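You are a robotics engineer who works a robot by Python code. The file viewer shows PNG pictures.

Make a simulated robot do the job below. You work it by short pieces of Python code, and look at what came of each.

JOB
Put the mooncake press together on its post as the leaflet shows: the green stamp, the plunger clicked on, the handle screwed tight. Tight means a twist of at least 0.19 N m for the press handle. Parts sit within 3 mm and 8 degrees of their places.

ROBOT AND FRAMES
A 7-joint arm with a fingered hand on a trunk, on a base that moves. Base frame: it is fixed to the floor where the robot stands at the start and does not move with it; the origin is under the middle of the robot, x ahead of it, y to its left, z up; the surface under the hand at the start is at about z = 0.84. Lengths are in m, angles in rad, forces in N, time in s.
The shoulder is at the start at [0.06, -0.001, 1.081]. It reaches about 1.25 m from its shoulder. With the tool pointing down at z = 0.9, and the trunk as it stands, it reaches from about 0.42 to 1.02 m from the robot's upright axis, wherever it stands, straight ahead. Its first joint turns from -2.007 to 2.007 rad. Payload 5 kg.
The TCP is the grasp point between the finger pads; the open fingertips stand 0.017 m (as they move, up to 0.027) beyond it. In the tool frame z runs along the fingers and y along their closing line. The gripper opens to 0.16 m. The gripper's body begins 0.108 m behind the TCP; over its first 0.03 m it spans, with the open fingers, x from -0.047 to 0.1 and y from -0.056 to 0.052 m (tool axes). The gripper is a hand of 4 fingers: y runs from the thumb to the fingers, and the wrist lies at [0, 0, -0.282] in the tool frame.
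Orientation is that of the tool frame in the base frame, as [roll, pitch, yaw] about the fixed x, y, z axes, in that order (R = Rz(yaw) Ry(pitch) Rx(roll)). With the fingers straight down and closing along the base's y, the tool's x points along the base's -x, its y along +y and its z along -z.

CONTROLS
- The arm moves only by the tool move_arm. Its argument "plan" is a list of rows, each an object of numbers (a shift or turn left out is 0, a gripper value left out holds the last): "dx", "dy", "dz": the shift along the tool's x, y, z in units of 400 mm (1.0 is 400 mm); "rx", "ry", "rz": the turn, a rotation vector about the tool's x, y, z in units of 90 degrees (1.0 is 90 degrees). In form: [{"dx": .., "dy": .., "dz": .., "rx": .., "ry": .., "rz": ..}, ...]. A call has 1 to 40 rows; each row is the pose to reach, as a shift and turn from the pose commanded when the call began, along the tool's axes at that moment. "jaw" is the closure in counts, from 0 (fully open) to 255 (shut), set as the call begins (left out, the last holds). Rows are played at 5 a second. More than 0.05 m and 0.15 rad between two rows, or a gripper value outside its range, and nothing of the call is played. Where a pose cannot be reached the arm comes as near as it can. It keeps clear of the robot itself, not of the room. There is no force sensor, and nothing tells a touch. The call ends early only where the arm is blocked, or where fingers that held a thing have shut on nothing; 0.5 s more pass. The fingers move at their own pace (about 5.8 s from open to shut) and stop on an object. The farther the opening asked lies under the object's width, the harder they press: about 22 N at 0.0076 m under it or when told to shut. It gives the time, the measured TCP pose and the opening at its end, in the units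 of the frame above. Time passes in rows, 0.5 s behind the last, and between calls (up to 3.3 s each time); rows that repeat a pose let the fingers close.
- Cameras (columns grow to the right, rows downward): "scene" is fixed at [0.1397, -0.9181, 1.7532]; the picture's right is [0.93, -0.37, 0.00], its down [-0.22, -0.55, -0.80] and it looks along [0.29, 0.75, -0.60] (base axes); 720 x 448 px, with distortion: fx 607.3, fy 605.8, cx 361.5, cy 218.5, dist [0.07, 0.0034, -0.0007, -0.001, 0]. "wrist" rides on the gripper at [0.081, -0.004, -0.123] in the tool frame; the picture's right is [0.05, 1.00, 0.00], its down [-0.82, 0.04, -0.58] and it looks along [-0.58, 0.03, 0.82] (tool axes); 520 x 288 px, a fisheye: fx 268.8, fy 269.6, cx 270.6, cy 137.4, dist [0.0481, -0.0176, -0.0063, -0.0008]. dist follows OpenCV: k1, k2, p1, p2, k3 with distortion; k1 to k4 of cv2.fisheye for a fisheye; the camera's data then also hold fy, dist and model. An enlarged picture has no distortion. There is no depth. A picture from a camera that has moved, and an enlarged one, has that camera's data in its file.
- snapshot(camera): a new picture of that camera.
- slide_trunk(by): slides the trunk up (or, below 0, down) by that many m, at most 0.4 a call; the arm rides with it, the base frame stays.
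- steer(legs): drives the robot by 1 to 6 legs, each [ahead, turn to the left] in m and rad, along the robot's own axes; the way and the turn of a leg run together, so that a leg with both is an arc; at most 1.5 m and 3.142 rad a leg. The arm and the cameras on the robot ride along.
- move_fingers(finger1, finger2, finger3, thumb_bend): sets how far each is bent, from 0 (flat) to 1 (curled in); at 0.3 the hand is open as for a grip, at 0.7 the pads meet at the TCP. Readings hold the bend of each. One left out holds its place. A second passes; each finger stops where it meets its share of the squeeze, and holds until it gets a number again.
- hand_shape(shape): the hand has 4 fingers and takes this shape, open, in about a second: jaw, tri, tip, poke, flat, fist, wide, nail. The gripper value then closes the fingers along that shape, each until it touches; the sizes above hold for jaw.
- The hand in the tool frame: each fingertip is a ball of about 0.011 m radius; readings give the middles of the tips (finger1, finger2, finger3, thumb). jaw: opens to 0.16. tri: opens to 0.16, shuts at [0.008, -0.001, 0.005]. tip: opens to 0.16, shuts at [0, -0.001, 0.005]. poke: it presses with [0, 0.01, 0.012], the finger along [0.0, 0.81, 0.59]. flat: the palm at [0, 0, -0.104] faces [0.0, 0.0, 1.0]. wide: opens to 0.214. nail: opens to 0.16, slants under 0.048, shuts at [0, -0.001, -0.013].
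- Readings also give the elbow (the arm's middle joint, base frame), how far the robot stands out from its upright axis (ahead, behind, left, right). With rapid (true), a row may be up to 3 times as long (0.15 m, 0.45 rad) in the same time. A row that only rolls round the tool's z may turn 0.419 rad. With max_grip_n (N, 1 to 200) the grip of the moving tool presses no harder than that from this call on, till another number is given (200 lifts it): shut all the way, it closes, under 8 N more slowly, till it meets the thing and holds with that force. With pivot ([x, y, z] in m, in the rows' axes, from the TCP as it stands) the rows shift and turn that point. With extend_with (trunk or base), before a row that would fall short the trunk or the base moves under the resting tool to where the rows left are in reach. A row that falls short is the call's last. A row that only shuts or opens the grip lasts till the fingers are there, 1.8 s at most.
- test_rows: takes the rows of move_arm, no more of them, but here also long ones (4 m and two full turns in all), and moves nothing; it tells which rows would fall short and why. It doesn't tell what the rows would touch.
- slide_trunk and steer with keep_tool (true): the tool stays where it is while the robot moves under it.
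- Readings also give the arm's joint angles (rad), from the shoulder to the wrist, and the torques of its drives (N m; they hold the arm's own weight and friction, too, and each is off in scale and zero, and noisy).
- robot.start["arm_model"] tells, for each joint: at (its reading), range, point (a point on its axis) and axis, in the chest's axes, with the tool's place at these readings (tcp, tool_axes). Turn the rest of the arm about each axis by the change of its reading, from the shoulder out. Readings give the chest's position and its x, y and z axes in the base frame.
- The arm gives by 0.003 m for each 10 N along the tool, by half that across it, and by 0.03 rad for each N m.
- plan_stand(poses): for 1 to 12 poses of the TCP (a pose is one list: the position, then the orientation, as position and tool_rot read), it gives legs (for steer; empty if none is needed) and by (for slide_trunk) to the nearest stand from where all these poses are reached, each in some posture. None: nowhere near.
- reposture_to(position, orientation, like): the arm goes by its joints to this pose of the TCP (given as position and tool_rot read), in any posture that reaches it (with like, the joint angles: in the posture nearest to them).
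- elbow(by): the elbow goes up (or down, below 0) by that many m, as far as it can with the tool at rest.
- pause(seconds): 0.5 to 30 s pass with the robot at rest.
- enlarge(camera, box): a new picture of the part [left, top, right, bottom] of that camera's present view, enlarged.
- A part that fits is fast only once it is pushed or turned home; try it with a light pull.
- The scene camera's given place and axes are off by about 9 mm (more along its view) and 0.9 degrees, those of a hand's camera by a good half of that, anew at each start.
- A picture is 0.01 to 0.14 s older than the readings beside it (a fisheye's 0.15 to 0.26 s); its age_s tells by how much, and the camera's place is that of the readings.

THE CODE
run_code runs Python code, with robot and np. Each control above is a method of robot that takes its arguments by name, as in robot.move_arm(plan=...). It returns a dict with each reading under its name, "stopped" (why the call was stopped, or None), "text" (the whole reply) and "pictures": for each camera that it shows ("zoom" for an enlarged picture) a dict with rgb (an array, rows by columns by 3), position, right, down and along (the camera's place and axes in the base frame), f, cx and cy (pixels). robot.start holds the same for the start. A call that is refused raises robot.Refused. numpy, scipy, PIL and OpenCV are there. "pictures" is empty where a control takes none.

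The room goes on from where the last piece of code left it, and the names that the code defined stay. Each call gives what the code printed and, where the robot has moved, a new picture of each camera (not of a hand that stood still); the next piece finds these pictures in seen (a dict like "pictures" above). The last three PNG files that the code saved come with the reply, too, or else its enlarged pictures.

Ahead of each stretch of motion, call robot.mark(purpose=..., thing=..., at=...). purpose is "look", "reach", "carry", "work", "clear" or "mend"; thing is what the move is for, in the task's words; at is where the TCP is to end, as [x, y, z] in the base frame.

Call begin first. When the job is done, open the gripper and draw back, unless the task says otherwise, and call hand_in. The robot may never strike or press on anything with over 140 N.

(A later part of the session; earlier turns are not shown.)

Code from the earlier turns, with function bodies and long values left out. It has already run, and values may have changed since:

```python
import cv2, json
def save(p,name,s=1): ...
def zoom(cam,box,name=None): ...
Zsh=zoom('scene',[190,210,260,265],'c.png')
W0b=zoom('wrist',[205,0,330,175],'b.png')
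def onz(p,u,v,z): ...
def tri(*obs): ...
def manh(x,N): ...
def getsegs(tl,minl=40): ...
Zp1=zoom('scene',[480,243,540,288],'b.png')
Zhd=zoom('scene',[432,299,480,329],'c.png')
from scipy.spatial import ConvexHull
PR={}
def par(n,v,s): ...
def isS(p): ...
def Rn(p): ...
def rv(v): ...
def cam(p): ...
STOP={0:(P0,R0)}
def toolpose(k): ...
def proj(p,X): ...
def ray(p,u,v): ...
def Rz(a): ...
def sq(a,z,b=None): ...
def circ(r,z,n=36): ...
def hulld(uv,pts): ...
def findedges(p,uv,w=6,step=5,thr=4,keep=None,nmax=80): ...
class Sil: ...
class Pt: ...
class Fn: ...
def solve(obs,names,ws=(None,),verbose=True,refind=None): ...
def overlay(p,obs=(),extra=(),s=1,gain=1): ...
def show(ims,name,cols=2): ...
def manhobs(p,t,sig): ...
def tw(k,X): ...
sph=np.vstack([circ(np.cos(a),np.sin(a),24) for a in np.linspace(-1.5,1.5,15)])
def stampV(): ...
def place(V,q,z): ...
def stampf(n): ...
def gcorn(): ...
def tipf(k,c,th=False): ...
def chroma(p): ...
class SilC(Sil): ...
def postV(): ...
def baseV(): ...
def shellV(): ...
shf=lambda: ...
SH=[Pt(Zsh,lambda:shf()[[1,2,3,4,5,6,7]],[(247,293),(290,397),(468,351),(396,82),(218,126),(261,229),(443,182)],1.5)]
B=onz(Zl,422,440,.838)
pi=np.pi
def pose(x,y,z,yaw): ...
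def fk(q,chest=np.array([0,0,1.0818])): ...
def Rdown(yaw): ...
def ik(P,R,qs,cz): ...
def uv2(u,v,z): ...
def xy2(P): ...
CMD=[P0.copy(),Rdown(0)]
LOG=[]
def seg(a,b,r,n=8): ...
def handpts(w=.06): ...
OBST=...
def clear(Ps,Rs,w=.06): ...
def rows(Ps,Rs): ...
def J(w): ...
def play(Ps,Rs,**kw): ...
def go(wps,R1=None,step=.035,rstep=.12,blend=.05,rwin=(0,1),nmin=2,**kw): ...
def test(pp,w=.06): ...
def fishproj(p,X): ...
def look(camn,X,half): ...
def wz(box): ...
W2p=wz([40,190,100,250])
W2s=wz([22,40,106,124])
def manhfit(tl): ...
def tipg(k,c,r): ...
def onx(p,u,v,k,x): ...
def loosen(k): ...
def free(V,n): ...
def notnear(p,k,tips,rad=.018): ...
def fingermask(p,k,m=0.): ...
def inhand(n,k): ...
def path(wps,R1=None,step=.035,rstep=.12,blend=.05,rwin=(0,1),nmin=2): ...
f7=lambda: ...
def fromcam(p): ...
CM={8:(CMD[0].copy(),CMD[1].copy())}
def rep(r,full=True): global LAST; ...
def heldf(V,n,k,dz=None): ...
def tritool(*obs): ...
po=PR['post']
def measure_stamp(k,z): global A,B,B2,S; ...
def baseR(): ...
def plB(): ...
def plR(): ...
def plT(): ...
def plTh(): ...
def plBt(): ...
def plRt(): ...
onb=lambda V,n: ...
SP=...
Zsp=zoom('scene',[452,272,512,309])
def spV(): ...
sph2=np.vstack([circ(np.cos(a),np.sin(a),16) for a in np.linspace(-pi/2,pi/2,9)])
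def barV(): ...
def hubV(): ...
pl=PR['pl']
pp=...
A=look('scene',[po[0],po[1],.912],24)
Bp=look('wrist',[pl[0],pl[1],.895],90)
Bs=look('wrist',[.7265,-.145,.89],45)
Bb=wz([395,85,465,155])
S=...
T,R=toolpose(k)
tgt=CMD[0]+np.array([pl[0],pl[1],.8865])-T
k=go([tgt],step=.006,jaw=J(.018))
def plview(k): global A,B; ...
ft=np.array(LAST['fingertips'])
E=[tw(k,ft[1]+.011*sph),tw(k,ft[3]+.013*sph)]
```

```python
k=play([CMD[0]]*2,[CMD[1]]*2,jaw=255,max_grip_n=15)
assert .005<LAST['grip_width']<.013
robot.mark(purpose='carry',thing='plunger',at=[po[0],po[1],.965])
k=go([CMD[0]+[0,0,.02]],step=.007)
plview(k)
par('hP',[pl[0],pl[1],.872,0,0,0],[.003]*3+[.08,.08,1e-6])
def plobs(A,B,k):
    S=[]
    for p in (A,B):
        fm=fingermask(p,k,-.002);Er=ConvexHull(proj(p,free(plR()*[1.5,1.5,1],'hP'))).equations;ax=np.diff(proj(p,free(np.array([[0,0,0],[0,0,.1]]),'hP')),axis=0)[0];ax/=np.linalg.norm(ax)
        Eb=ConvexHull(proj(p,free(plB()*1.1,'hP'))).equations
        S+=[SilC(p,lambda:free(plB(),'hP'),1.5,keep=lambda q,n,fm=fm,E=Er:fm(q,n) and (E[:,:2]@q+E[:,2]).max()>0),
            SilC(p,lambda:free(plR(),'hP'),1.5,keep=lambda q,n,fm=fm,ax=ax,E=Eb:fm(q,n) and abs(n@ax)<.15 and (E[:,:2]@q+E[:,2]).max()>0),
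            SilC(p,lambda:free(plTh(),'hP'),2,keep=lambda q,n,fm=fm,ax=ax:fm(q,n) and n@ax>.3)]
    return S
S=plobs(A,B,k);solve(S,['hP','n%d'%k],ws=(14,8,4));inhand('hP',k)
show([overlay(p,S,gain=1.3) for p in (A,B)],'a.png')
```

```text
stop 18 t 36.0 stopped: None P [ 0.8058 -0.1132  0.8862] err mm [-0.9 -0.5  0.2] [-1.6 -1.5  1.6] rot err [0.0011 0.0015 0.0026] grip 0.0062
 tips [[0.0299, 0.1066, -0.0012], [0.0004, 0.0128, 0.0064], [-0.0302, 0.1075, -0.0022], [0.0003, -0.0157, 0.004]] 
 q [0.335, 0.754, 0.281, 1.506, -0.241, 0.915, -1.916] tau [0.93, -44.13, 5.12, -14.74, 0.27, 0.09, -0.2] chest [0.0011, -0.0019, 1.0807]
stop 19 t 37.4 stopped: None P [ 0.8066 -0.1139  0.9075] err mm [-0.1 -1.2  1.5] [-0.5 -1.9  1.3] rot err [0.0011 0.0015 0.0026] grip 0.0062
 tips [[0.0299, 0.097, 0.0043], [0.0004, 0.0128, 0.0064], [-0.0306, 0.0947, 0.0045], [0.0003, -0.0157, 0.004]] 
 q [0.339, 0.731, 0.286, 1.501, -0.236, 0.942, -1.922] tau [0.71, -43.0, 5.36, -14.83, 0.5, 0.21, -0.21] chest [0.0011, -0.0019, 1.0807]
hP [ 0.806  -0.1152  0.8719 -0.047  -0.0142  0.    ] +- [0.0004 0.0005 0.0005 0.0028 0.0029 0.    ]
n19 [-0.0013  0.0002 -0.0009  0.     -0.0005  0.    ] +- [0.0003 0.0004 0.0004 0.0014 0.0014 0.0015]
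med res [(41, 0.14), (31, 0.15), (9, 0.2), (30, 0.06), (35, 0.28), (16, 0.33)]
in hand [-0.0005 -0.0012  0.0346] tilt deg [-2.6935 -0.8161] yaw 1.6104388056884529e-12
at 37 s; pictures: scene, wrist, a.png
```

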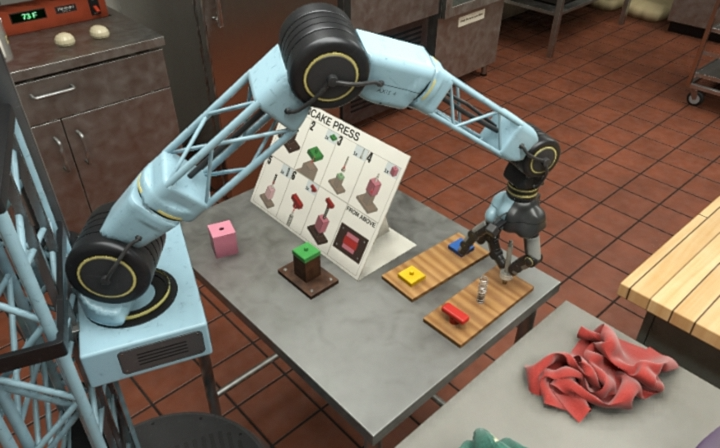

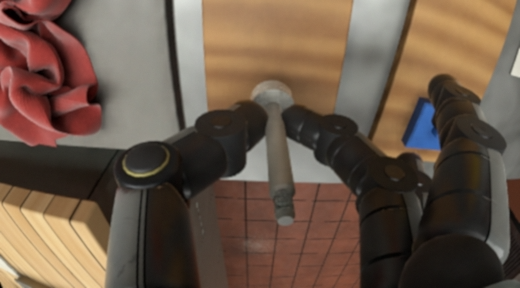

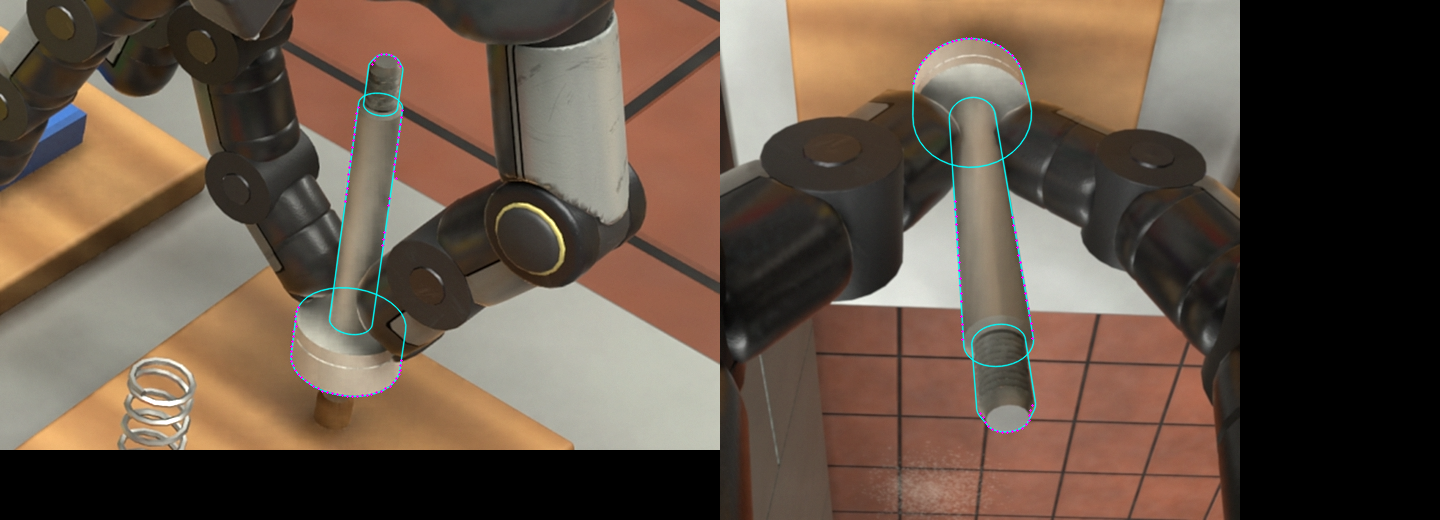

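```python
def aim(n,k,target,yaw=None,frac=1.):
    # commanded pose that brings held part n upright (and to yaw) with its origin at target
    q=PR[n];Q=rv([-q[3]*frac,-q[4]*frac,0])
    if yaw is not None: Q=Rz(yaw-q[5])@Q
    T=toolpose(k)[0]
    return np.array(target)+Q@(T-q[:3])+(CM[k][0]-T),Q@CM[k][1]
ZS=PR['zt'][0]+PR['pd'][2]+.0118;print('stamp top',ZS)
AX0=PR['hS'][:2].copy()
tg,R1=aim('hP',k,[*AX0,ZS+.015]);print(tg)
del OBST['plunger'];OBST['post']=seg([po[0],po[1],.85],[po[0],po[1],.90],.031)
pp=path([CMD[0]*[1,1,0]+[0,0,1.0],uv2(.44,-.345,1.005),tg*[1,1,0]+[0,0,1.0],tg],R1,blend=.09,step=.04)
print(len(pp[0]),clear(*pp,.012));assert clear(*pp,.012)['leaflet']>.025
k=play(*pp)
def outside(p,X): E=ConvexHull(proj(p,X)).equations;return lambda q:(E[:,:2]@q+E[:,2]).max()>4
def measure_pl(k,z,stampfix=True):
    global A,B,B2,S
    A=look('scene',[*AX0,z+.03],30);B=wz([185,70,365,250]);B2=wz([185,0,365,180])
    par('hP',[*AX0,z,0,0,0],[.003]*3+[.08,.08,1e-6])
    S=plobs(A,B,k);fm=fingermask(B2,k);o1=outside(B2,free(plB()*1.15,'hP'));o2=outside(B2,free(stampV(),'hS'))
    S+=[Sil(B2,baseR,1.5,keep=lambda q,n:fm(q,n) and o1(q) and o2(q) and n[1]<.5)]
    if stampfix: S+=[SilC(B2,lambda:free(stampV(),'hS'),1.5,keep=lambda q,n:fm(q,n) and o1(q) and n[1]<.5)]
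    solve(S,['hP','n%d'%k],ws=(14,8,4));inhand('hP',k)
    print('plunger - seat mm',np.round((PR['hP'][:3]-[*AX0,ZS])*1000,2),'tool-cmd',toolpose(k)[0]-CMD[0])
    show([overlay(p,S,gain=1.4) for p in (A,B,B2)],'a.png')
if not LAST['stopped']: measure_pl(k,ZS+.015)
```

```text
stamp top 0.9207753196490126
[0.4148 0.0745 0.9699]
19 {'leaflet': np.float64(0.065), 'spring': np.float64(0.052), 'handle': np.float64(0.092), 'post': np.float64(0.014)}
stop 20 t 41.7 stopped: None P [0.4144 0.0728 0.9694] err mm [-0.4 -1.7 -0.5] [-0.3 -1.  -0.9] rot err [ 0.0003 -0.0047 -0.0013] grip 0.0063
 tips [[0.0302, 0.0956, 0.0048], [0.0004, 0.0128, 0.0064], [-0.0306, 0.0947, 0.0045], [0.0003, -0.0157, 0.004]] 
 q [0.3, -0.014, 0.466, 2.468, 0.084, 0.689, -1.833] tau [0.32, -10.77, 1.38, -13.13, 0.45, 0.08, -0.21] chest [0.001, -0.0018, 1.0811]
hP [ 0.4146  0.0746  0.9348 -0.0006 -0.009  -0.    ] +- [0.0001 0.0001 0.0002 0.0024 0.0024 0.    ]
n20 [-0.0005  0.0004  0.0007 -0.0009  0.0011  0.0006] +- [0.0001 0.0001 0.0003 0.0011 0.0011 0.0012]
med res [(23, 0.05), (20, 0.23), (5, 0.22), (32, 0.24), (33, 0.12), (3, 0.57), (58, 0.12), (47, 0.24)]
in hand [-0.0006 -0.0012  0.0349] tilt deg [-0.0316 -0.5167] yaw -8.926770606209044e-13
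plunger - seat mm [ 1.01  0.96 14.07] tool-cmd [-0.0008 -0.0006 -0.0002]
at 42 s; pictures: scene, wrist, a.png
```

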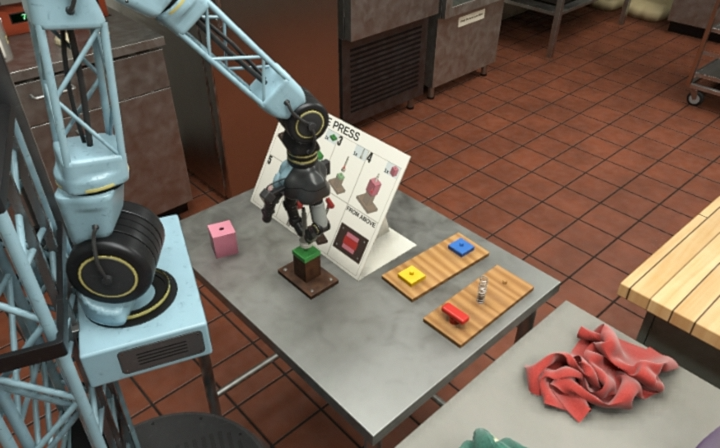

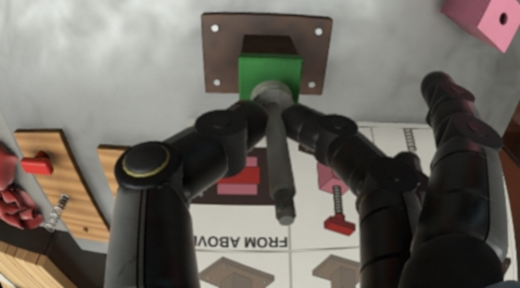

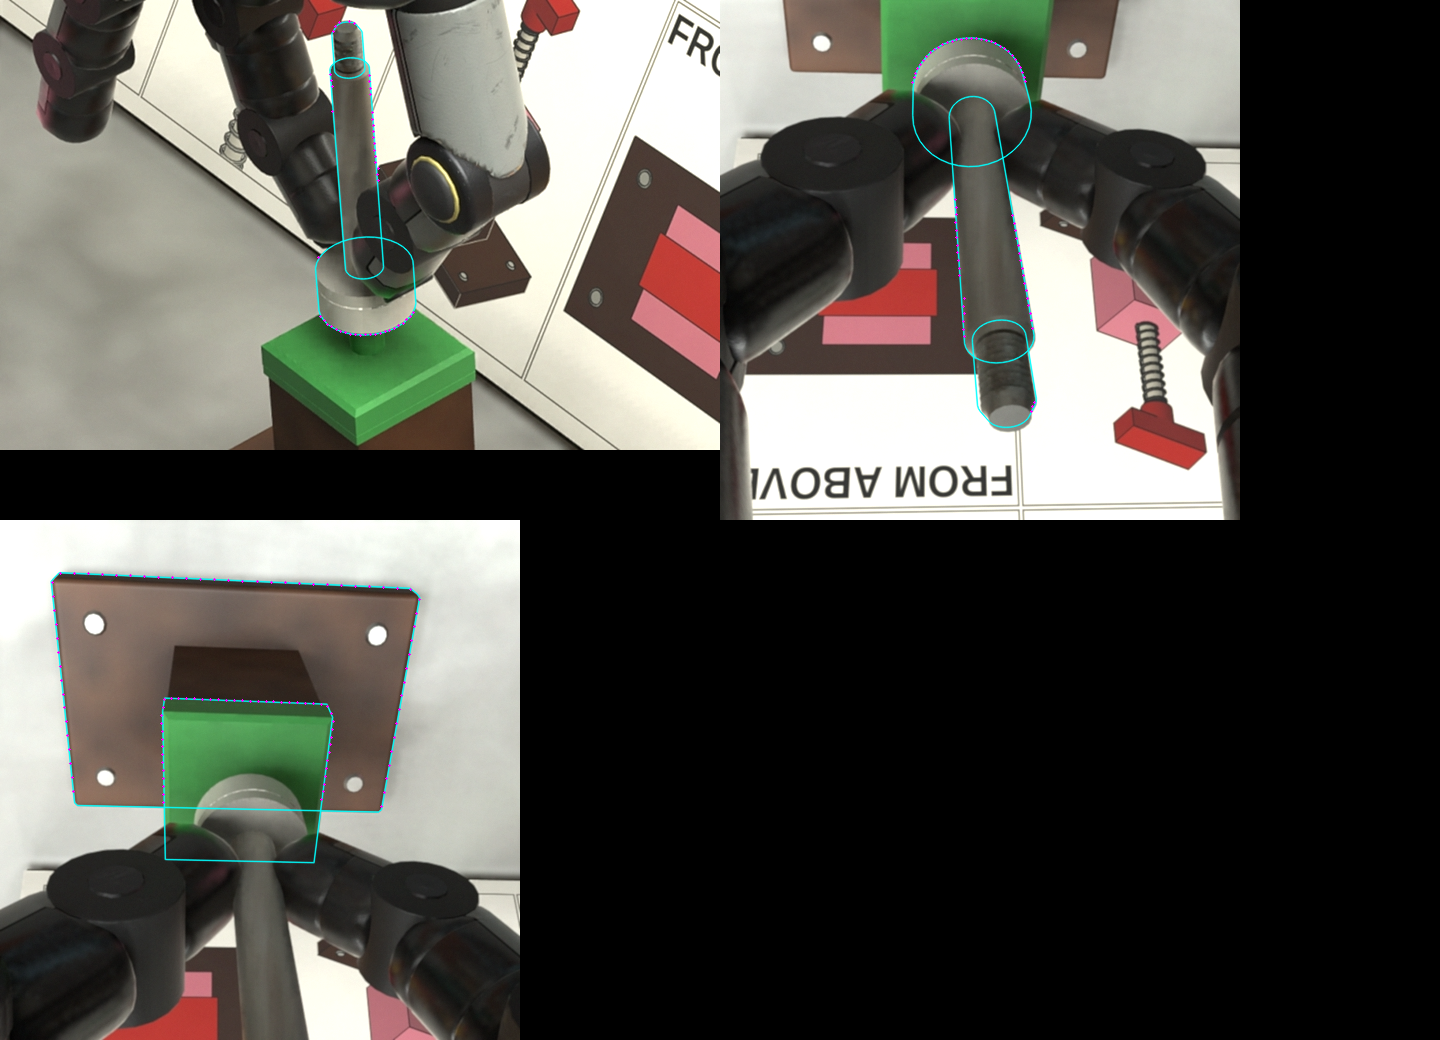

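```python
tg,R1=aim('hP',k,[*AX0,ZS+.010],frac=.6)
k=go([tg,tg-[0,0,.010]],R1,step=.003,blend=.002)
measure_pl(k,ZS+.002)
```

```text
stop 21 t 43.5 stopped: None P [0.413  0.0721 0.9564] err mm [-1.  -1.5  0.5] [-0.1 -1.7  0.9] rot err [ 0.0014  0.0001 -0.0023] grip 0.0067
 tips [[0.0302, 0.0956, 0.0048], [0.0004, 0.0128, 0.0064], [-0.0306, 0.0947, 0.0045], [0.0003, -0.0157, 0.004]] 
 q [0.298, 0.017, 0.464, 2.478, 0.073, 0.66, -1.827] tau [0.98, -11.05, 0.94, -11.25, 0.46, 0.11, -0.25] chest [0.0008, -0.0018, 1.0811]
hP [ 0.4137  0.0739  0.9217  0.0133 -0.0052 -0.    ] +- [0.0001 0.0002 0.0002 0.0023 0.0023 0.    ]
n21 [-0.0005  0.0011 -0.0004 -0.0006 -0.0006  0.0001] +- [0.0001 0.0001 0.0002 0.0011 0.0011 0.0012]
med res [(31, 0.2), (18, 0.48), (6, 0.28), (32, 0.17), (34, 0.36), (4, 1.08), (58, 0.09), (41, 0.11)]
in hand [-0.0004 -0.0011  0.0347] tilt deg [ 0.7602 -0.3008] yaw -4.4947518047546465e-12
plunger - seat mm [0.09 0.29 0.94] tool-cmd [-0.0006 -0.0006  0.0006]
at 44 s; pictures: scene, wrist, a.png
```

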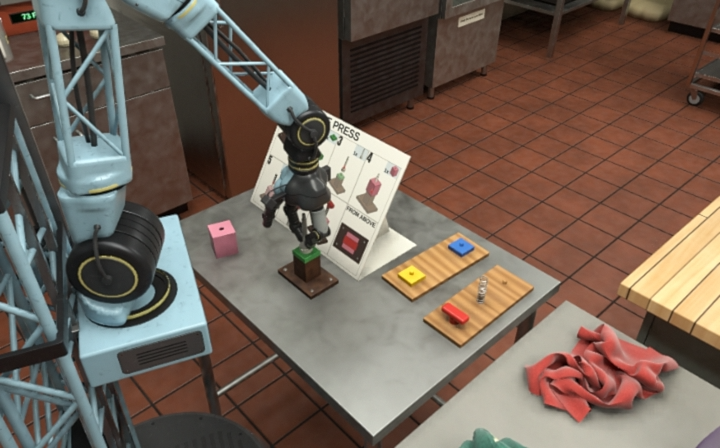

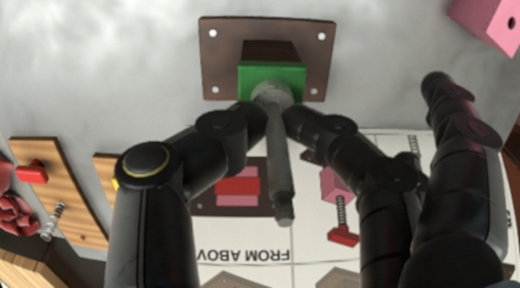

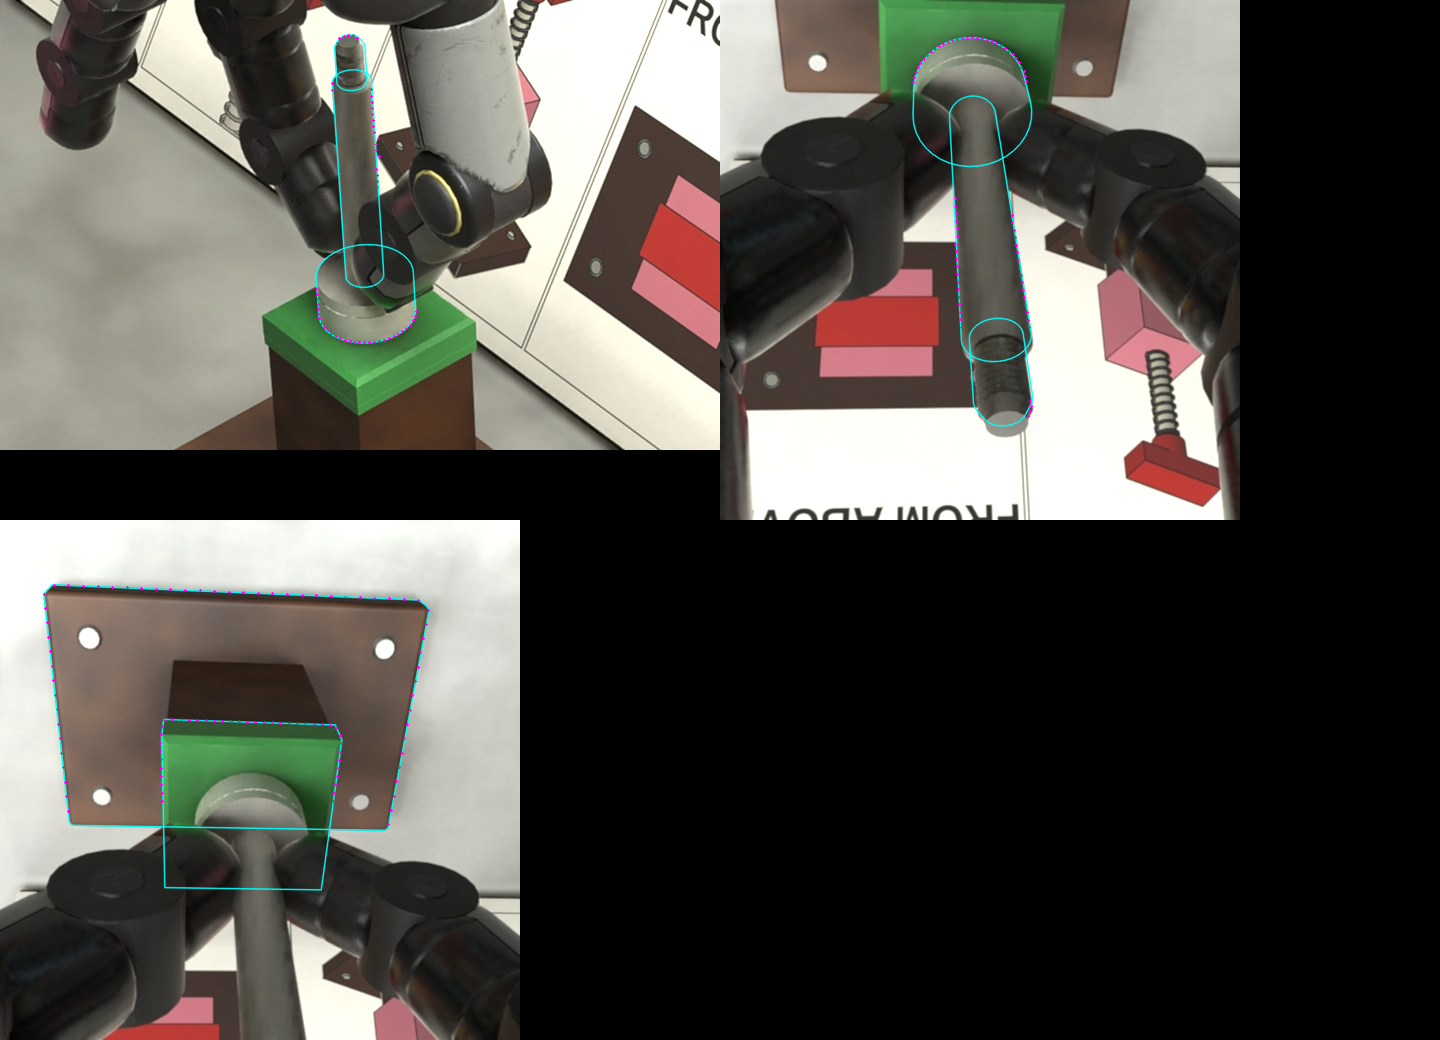

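```python
def force(l,l0):
    q=np.array(l['joint angles']);T,R,pts,ax=fk(q,np.array(l['chest position']));Jv=np.cross(ax,T-pts)
    d=np.array(l['joint torques'])-np.array(l0['joint torques']);w=1/np.array([.3,.4,.3,.3,.1,.1,.05])
    return -np.linalg.lstsq(Jv*w[:,None],d*w,rcond=None)[0]
L0=LOG[-2];print('now',force(LOG[-1],L0))
Zb4=zoom('scene',[286,236,326,261])
robot.mark(purpose='work',thing='plunger',at=[float(a) for a in CMD[0]-[0,0,.002]])
PSEAT=CMD[0].copy()
k=go([CMD[0]-[0,0,.0085]],step=.0025,max_grip_n=22);print('force',force(LOG[-1],L0))
measure_pl(k,ZS)
Zaf=zoom('scene',[286,236,326,261]);show([overlay(Zb4,gain=1.4),overlay(Zaf,gain=1.4)],'b.png')
```

```text
now [0.514  0.8384 2.5916]
stop 22 t 45.2 stopped: None P [0.4136 0.0715 0.9536] err mm [-0.4 -2.1  6.2] [-0.9 -1.6  7. ] rot err [ 0.0029 -0.0037 -0.0033] grip 0.0077
 tips [[0.0298, 0.0942, 0.0051], [0.0004, 0.0128, 0.0064], [-0.0304, 0.0943, 0.0037], [-0.0005, -0.0152, 0.0039]] 
 q [0.297, 0.024, 0.464, 2.48, 0.068, 0.649, -1.82] tau [0.09, -6.06, 1.64, -6.73, 0.56, 0.21, -0.26] chest [0.0005, -0.002, 1.0811]
force [ 1.124  -0.9053 17.1154]
hP [ 0.4139  0.0738  0.9208  0.0004 -0.0014 -0.    ] +- [0.0001 0.0002 0.0002 0.0024 0.0021 0.    ]
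n22 [ 0.0003  0.0005 -0.0004 -0.0003 -0.0008  0.0009] +- [0.0001 0.0001 0.0002 0.0011 0.0011 0.0012]
med res [(31, 0.22), (24, 0.27), (5, 0.16), (30, 0.3), (37, 0.13), (4, 0.98), (58, 0.11), (41, 0.27)]
in hand [-0.0009 -0.0007  0.0333] tilt deg [ 0.0221 -0.0825] yaw -4.6236839722190234e-12
plunger - seat mm [ 0.37  0.24 -0.01] tool-cmd [-0.0006 -0.001   0.0067]
at 45 s; pictures: scene, wrist, a.png, b.png
```

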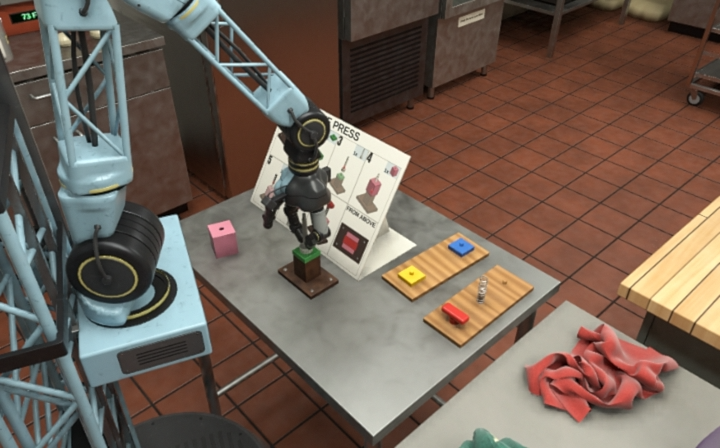

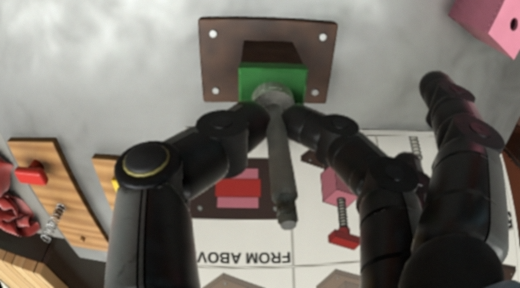

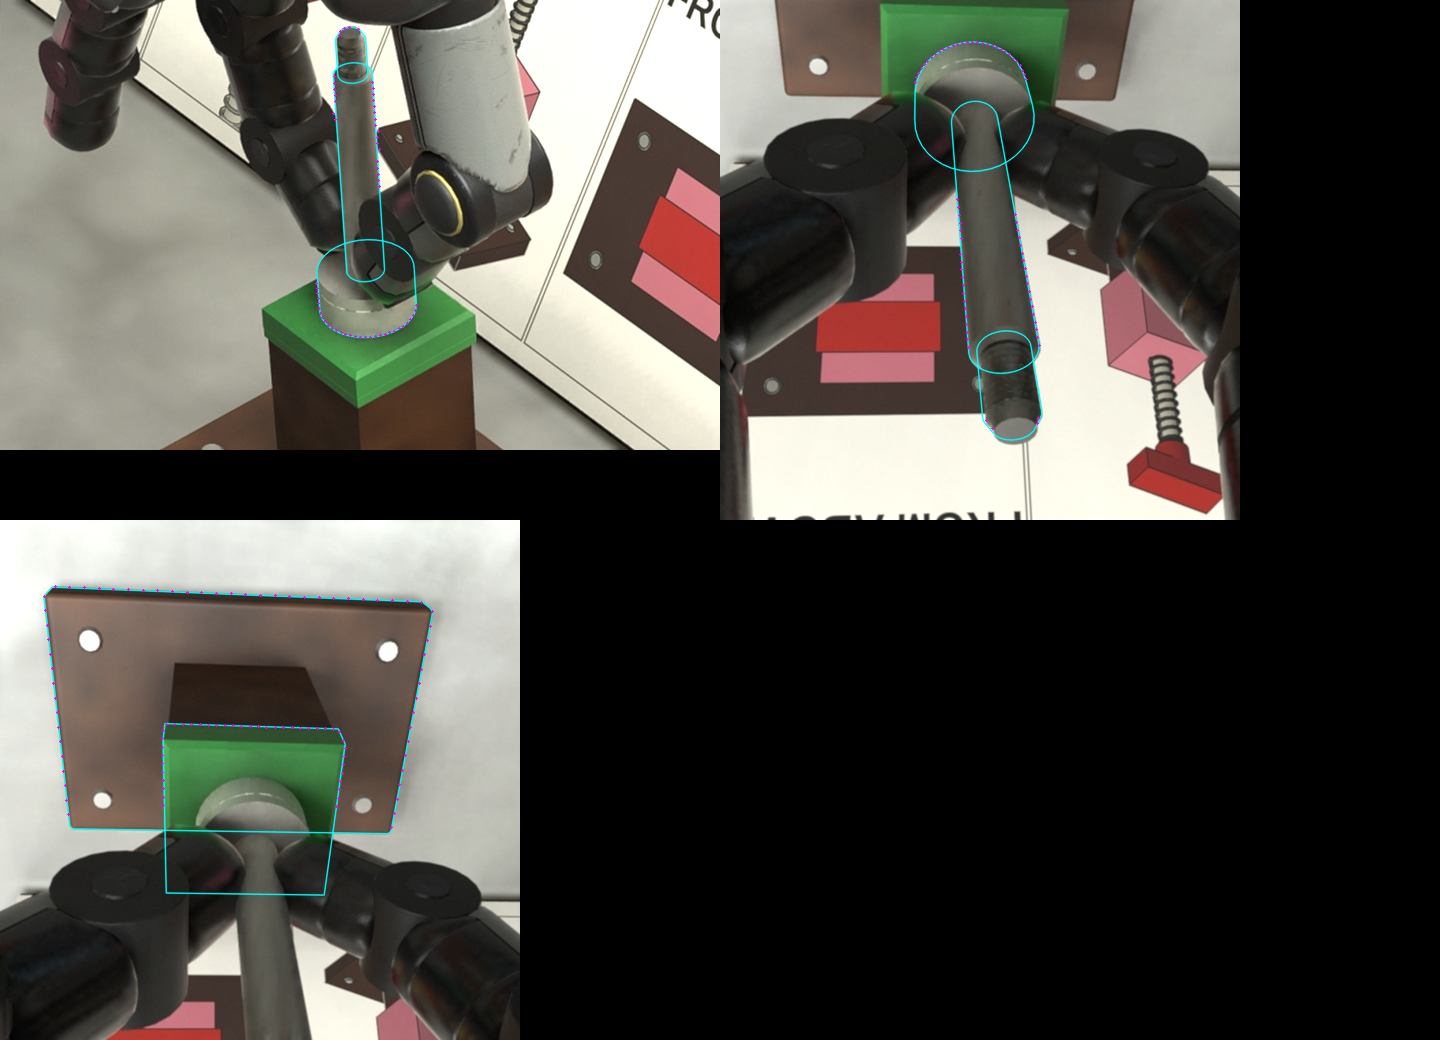

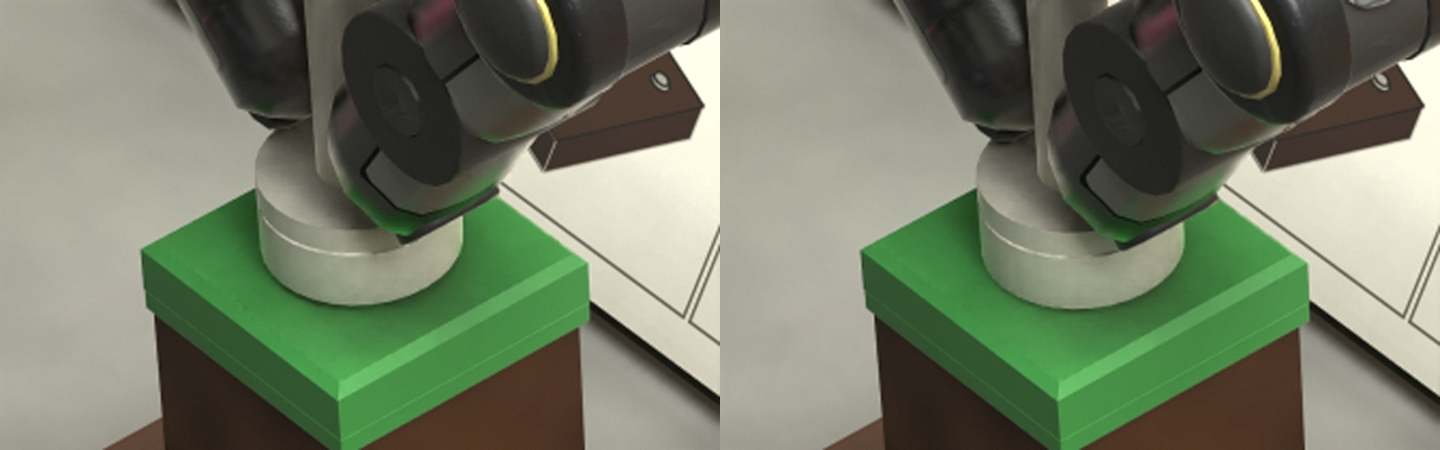

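```python
k=go([CMD[0]+[0,0,.0092]],step=.004);print('force',force(LOG[-1],L0))
Zpu=zoom('scene',[286,236,326,261])
measure_pl(k,ZS+.0015,stampfix=False)
def stampz(p,k):
    par('hT',PR['hS'],[1e-5,1e-5,.003,1e-5,1e-5,1e-5]);fm=fingermask(p,k)
    o=SilC(p,lambda:free(stampV(),'hT'),1.5,keep=lambda q,n:fm(q,n) and (q[0]<245 or q[0]>480));solve([o],['hT'],ws=(16,6,4),verbose=False);print('stamp lift mm',(PR['hT'][2]-PR['hS'][2])*1000);return o
os_=[stampz(Zaf,k),stampz(Zpu,k)]
show([overlay(Zaf,os_,gain=1.4),overlay(Zpu,os_,gain=1.4)],'b.png')
```

```text
stop 23 t 46.3 stopped: None P [0.4116 0.0721 0.9562] err mm [-2.4 -1.5 -0.4] [-1.4 -1.  -0.1] rot err [ 0.004  -0.0011 -0.0023] grip 0.0075
 tips [[0.0298, 0.0942, 0.0051], [0.0004, 0.0128, 0.0064], [-0.0304, 0.0943, 0.0037], [-0.0005, -0.0152, 0.0039]] 
 q [0.297, 0.017, 0.463, 2.478, 0.073, 0.658, -1.824] tau [0.63, -11.66, 0.91, -12.72, 0.41, 0.22, -0.22] chest [0.001, -0.0019, 1.0809]
force [ 0.6177  0.8399 -1.2246]
hP [ 0.4133  0.0737  0.9218 -0.002  -0.0053 -0.    ] +- [0.0001 0.0002 0.0002 0.0027 0.0022 0.    ]
n23 [ 0.0003  0.0003 -0.0005 -0.0003  0.0007  0.0001] +- [0.0001 0.0002 0.0003 0.0014 0.0012 0.0012]
med res [(32, 0.21), (23, 0.24), (6, 0.48), (31, 0.2), (35, 0.08), (3, 0.41), (58, 0.17)]
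in hand [-0.0008 -0.0012  0.0341] tilt deg [-0.1171 -0.3017] yaw -1.3225821445189735e-12
plunger - seat mm [-0.26  0.15  1.03] tool-cmd [-0.0012 -0.0007 -0.0006]
stamp lift mm -0.16077325161867329
stamp lift mm 0.4848564516933829
at 46 s; pictures: scene, wrist, a.png, b.png
```

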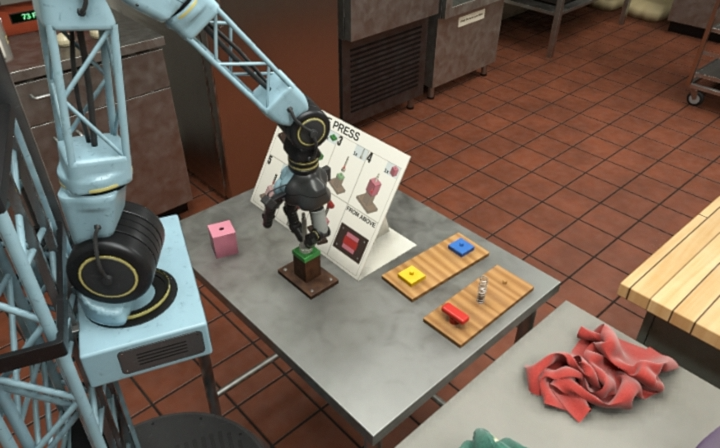

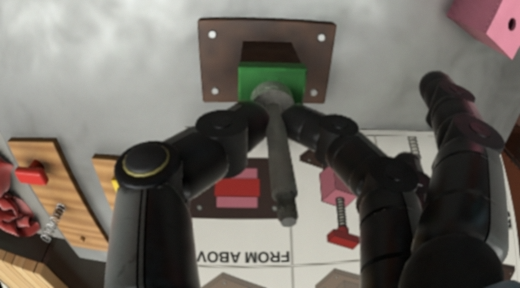

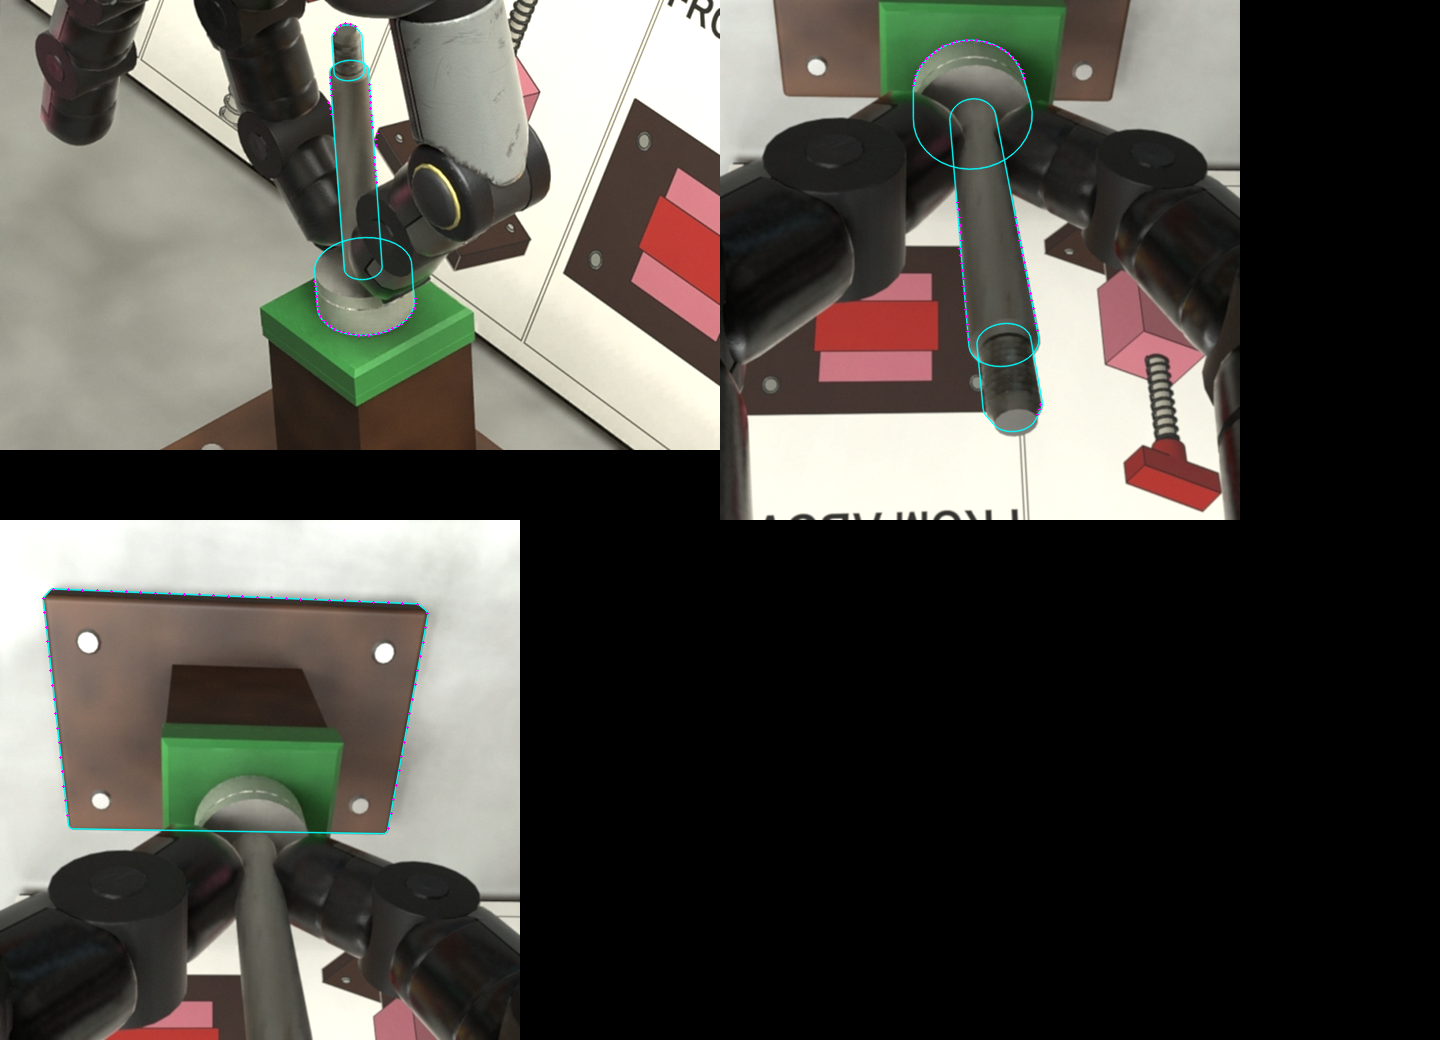

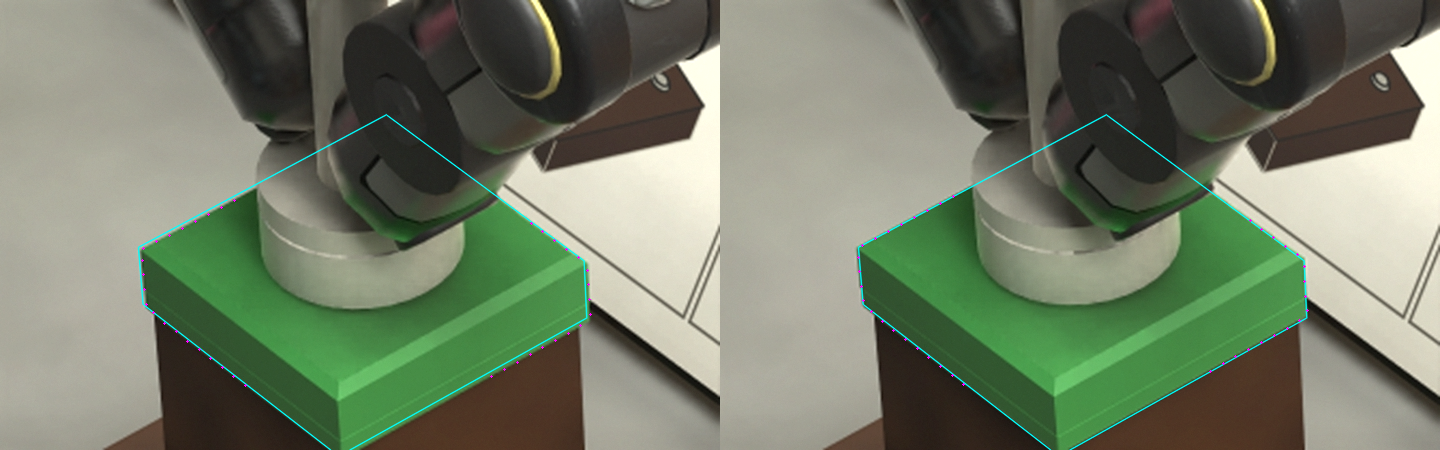

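```python
k=go([CMD[0]+[.0003,0,-.002]],step=.002)
robot.mark(purpose='clear',thing='plunger',at=[float(a) for a in CMD[0]])
k=play([CMD[0]],[CMD[1]],jaw=J(.03))
PR['zt'][:]=PR['zt'];SHs=[SilC(Zsh,shf,1.5,keep=lambda q,n:n[1]<.6)]
solve(SH,['sh','shd'],ws=(30,),verbose=False);solve(SH+SHs,['sh','shd'],ws=(5,));sh=PR['sh']
OBST['rod']=seg([*AX0,.93],[*AX0,1.013],.006,12)
pp=path([CMD[0]+uv2(-.055,0,.03),[sh[0]+.03,sh[1]-.07,1.01],[sh[0],sh[1],1.005]],Rdown(sh[2]),blend=.06,step=.035,rwin=(.2,1))
test(pp,.03);print(clear(*pp,.066))
```

```text
stop 24 t 46.9 stopped: None P [0.4134 0.0725 0.9549] err mm [-0.9 -1.1  0.3] [-1.1 -0.8  0.8] rot err [ 0.004  -0.0011 -0.0023] grip 0.0075
 tips [[0.0298, 0.0942, 0.0051], [0.0004, 0.0128, 0.0064], [-0.0304, 0.0943, 0.0037], [-0.0005, -0.0152, 0.0039]] 
 q [0.297, 0.021, 0.463, 2.48, 0.072, 0.654, -1.822] tau [0.31, -10.81, 1.36, -11.91, 0.55, 0.09, -0.22] chest [0.0009, -0.0019, 1.0811]
stop 25 t 48.6 stopped: None P [0.4131 0.0718 0.9545] err mm [-1.2 -1.8 -0.1] [-1.2 -1.   0.7] rot err [ 0.004  -0.0011 -0.0023] grip 0.0311
 tips [[0.0306, 0.1236, -0.0143], [-0.0007, 0.0263, 0.0063], [-0.0297, 0.12, -0.011], [-0.0007, -0.0274, 0.004]] 
 q [0.297, 0.023, 0.464, 2.48, 0.07, 0.653, -1.822] tau [0.58, -11.77, 1.47, -12.26, 0.53, 0.12, -0.21] chest [0.001, -0.0019, 1.0811]
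sh [0.2623 0.2442 0.0456] +- [0.0001 0.0004 0.0035]
shd [0.026  0.0615] +- [0.0001 0.0003]
med res [(14, 0.52), (63, 0.11)]
12 rows {'leaflet': np.float64(0.097), 'spring': np.float64(0.326), 'handle': np.float64(0.272), 'post': np.float64(0.006), 'rod': np.float64(0.007)} would fall short: row 4, 5, 6, 7, 8 (row 4: joint 4 at its end (1 is at the shoulder); short by 0.012 m and 0.017 rad; another posture of the arm reaches the last pose; with extend_with the robot looks for a place from which the rows are in reach)
fingertips at the last pose, as now bent (base frame): [[0.226, 0.366, 1.019], [0.26, 0.269, 0.999], [0.286, 0.364, 1.016], [0.263, 0.215, 1.001]]
{'leaflet': np.float64(0.097), 'spring': np.float64(0.313), 'handle': np.float64(0.258), 'post': np.float64(0.017), 'rod': np.float64(0.025)}
at 49 s; pictures: scene, wrist
```

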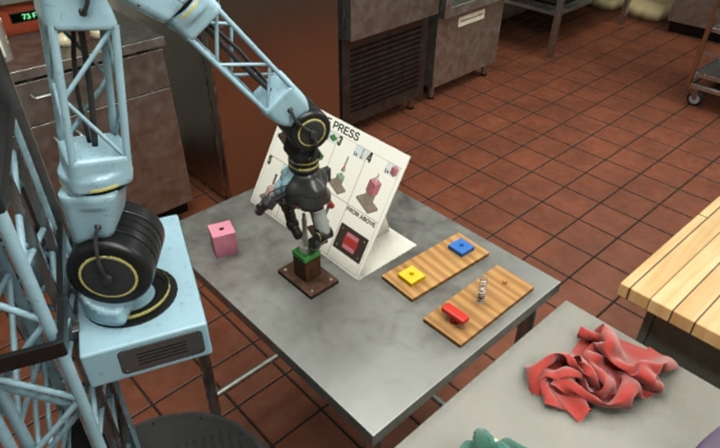

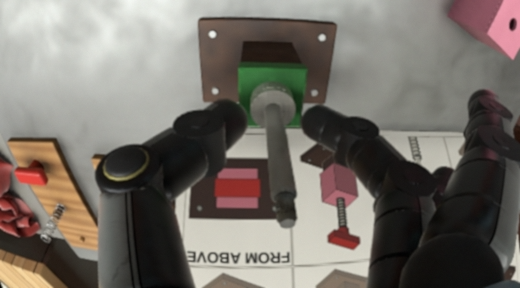

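```python
pp=path([CMD[0]+uv2(-.015,0,.105),[sh[0]+.035,sh[1]-.025,1.045],[sh[0]+.001,sh[1]+.0008,1.0]],Rdown(sh[2]),blend=.045,step=.035,rwin=(.15,1))
test(pp,.06)
assert 'every row' in robot.test_rows(plan=rows(*pp))['text'] and clear(*pp,.06)['rod']>.012
robot.mark(purpose='reach',thing='pink shell',at=[sh[0],sh[1],.893])
k=play(*pp,jaw=J(.064))
Ap=look('scene',[*AX0,.96],32);Bsh=look('wrist',[sh[0],sh[1],.875],50)
par('hP',[*AX0,ZS,0,0,0],[.002,.002,.0001,.02,.02,1e-6])
print(STOP[k][1].T@([sh[0],sh[1],.9]-STOP[k][0]))
show([overlay(Ap,extra=[free(f(),'hP') for f in (plB,plR,plTh)]+[free(stampV(),'hS')],gain=1.2),overlay(Bsh,extra=[shf(),shf()[4:]])],'a.png')
```

```text
14 rows {'leaflet': np.float64(0.094), 'spring': np.float64(0.313), 'handle': np.float64(0.259), 'post': np.float64(0.017), 'rod': np.float64(0.019)} every row is in reach
fingertips at the last pose, as now bent (base frame): [[0.227, 0.366, 1.014], [0.261, 0.27, 0.994], [0.287, 0.365, 1.011], [0.264, 0.216, 0.996]]
stop 26 t 54.0 stopped: None P [0.2631 0.2437 0.9988] err mm [-0.2 -1.3 -1.2] [-2.5 -0.5 -1. ] rot err [-0.0026 -0.0001 -0.004 ] grip 0.0626
 tips [[0.0301, 0.1245, -0.0148], [0.0001, 0.0416, 0.0054], [-0.0296, 0.1237, -0.0141], [0.0007, -0.0445, 0.0048]] 
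 q [-0.496, -0.169, 0.354, 2.524, 0.08, 0.778, -0.826] tau [0.32, -6.75, -0.32, -13.98, 0.53, 0.1, -0.17] chest [0.001, -0.0018, 1.0804]
[-0.0016 -0.0002  0.099 ]
at 54 s; pictures: scene, wrist, a.png
```

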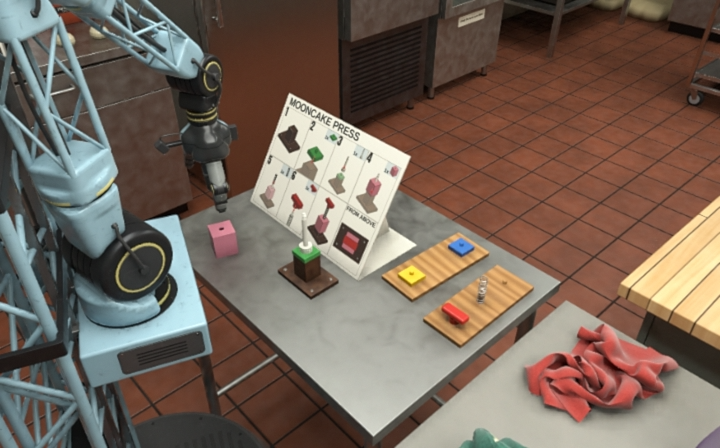

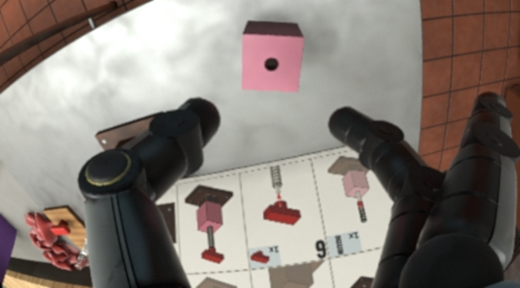

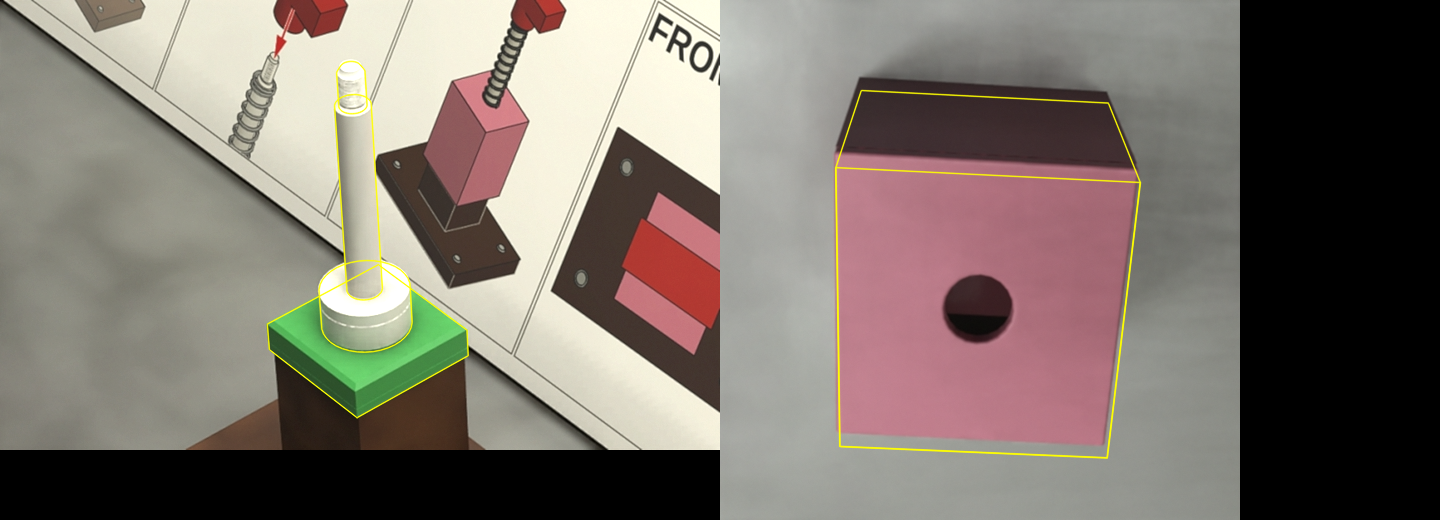

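```python
par('hr',.0062,.001)
def holeV(): return circ(PR['hr'][0],PR['shd'][1])
Ssh=[Sil(Bsh,shf,2),Sil(Bsh,lambda:place(holeV(),PR['sh'],PR['zt'][0]),2,keep=lambda q,n:n[1]<.2)]
solve(Ssh,['n26'],ws=(20,8),verbose=False)
Ssh+=[Sil(Zsh,lambda:place(holeV(),PR['sh'],PR['zt'][0]),1.5,keep=lambda q,n:n[1]>-.2)]
solve(Ssh+SH+SHs,['n26','sh','shd','hr'],ws=(5,))
sh=PR['sh'];T,R=toolpose(26);print(T-CMD[0],R.T@([sh[0],sh[1],.9]-T))
r=robot.slide_trunk(by=-.10);CMD[0]=CMD[0]+[0,0,-.10];k=rep(r)
A=look('scene',[sh[0],sh[1],.885],30);B=wz([170,20,380,230])
S=[SilC(B,shf,1.5,keep=fingermask(B,k))];solve(S,['n%d'%k],ws=(14,6,4));T,R=toolpose(k);print(T-CMD[0],R.T@([sh[0],sh[1],PR['zt'][0]+PR['shd'][1]]-T),cv2.Rodrigues(R@Rdown(sh[2]).T)[0].ravel())
show([overlay(A,extra=[shf()],gain=1.3),overlay(B,S,gain=1.3),overlay(Bsh,Ssh)],'a.png')
```

```text
n26 [ 0.0019  0.0006  0.0012 -0.     -0.0012  0.0005] +- [0.0002 0.0003 0.0004 0.0014 0.0013 0.0014]
sh [0.2623 0.2441 0.0436] +- [0.0001 0.0003 0.0023]
shd [0.026  0.0615] +- [0.0001 0.0003]
hr [0.0063] +- [0.0001]
med res [(80, 0.16), (23, 0.07), (12, 0.14), (14, 0.47), (63, 0.16)]
[-0.0006  0.0001  0.0001] [ 0.0005 -0.0008  0.1001]
stop 27 t 56.6 stopped: the arm was blocked (the scanner: something stands in the trunk's way); the commanded pose is now the measured one P [0.2622 0.2442 0.9505] err mm [-1.1 -0.8 50.5] [-0.2 -0.8 51.6] rot err [-0.0017  0.0019  0.    ] grip 0.0626
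 tips [[0.0301, 0.1245, -0.0148], [0.0001, 0.0416, 0.0054], [-0.0296, 0.1237, -0.0141], [0.0007, -0.0445, 0.0048]] 
 q [-0.529, -0.166, 0.323, 2.524, 0.073, 0.775, -0.82] tau [0.6, -6.07, 0.56, -13.41, 0.41, -0.02, -0.23] chest [0.0006, -0.0019, 1.0328]
n27 [-0.0009  0.0007  0.0013  0.0003  0.0007 -0.0002] +- [0.0002 0.0001 0.0003 0.0014 0.0014 0.0014]
med res [(80, 0.14)]
[-0.0005  0.0007  0.0018] [-0.0001 -0.0007  0.0523] [-0.0018  0.0004  0.0014]
at 57 s; pictures: scene, wrist, a.png
```

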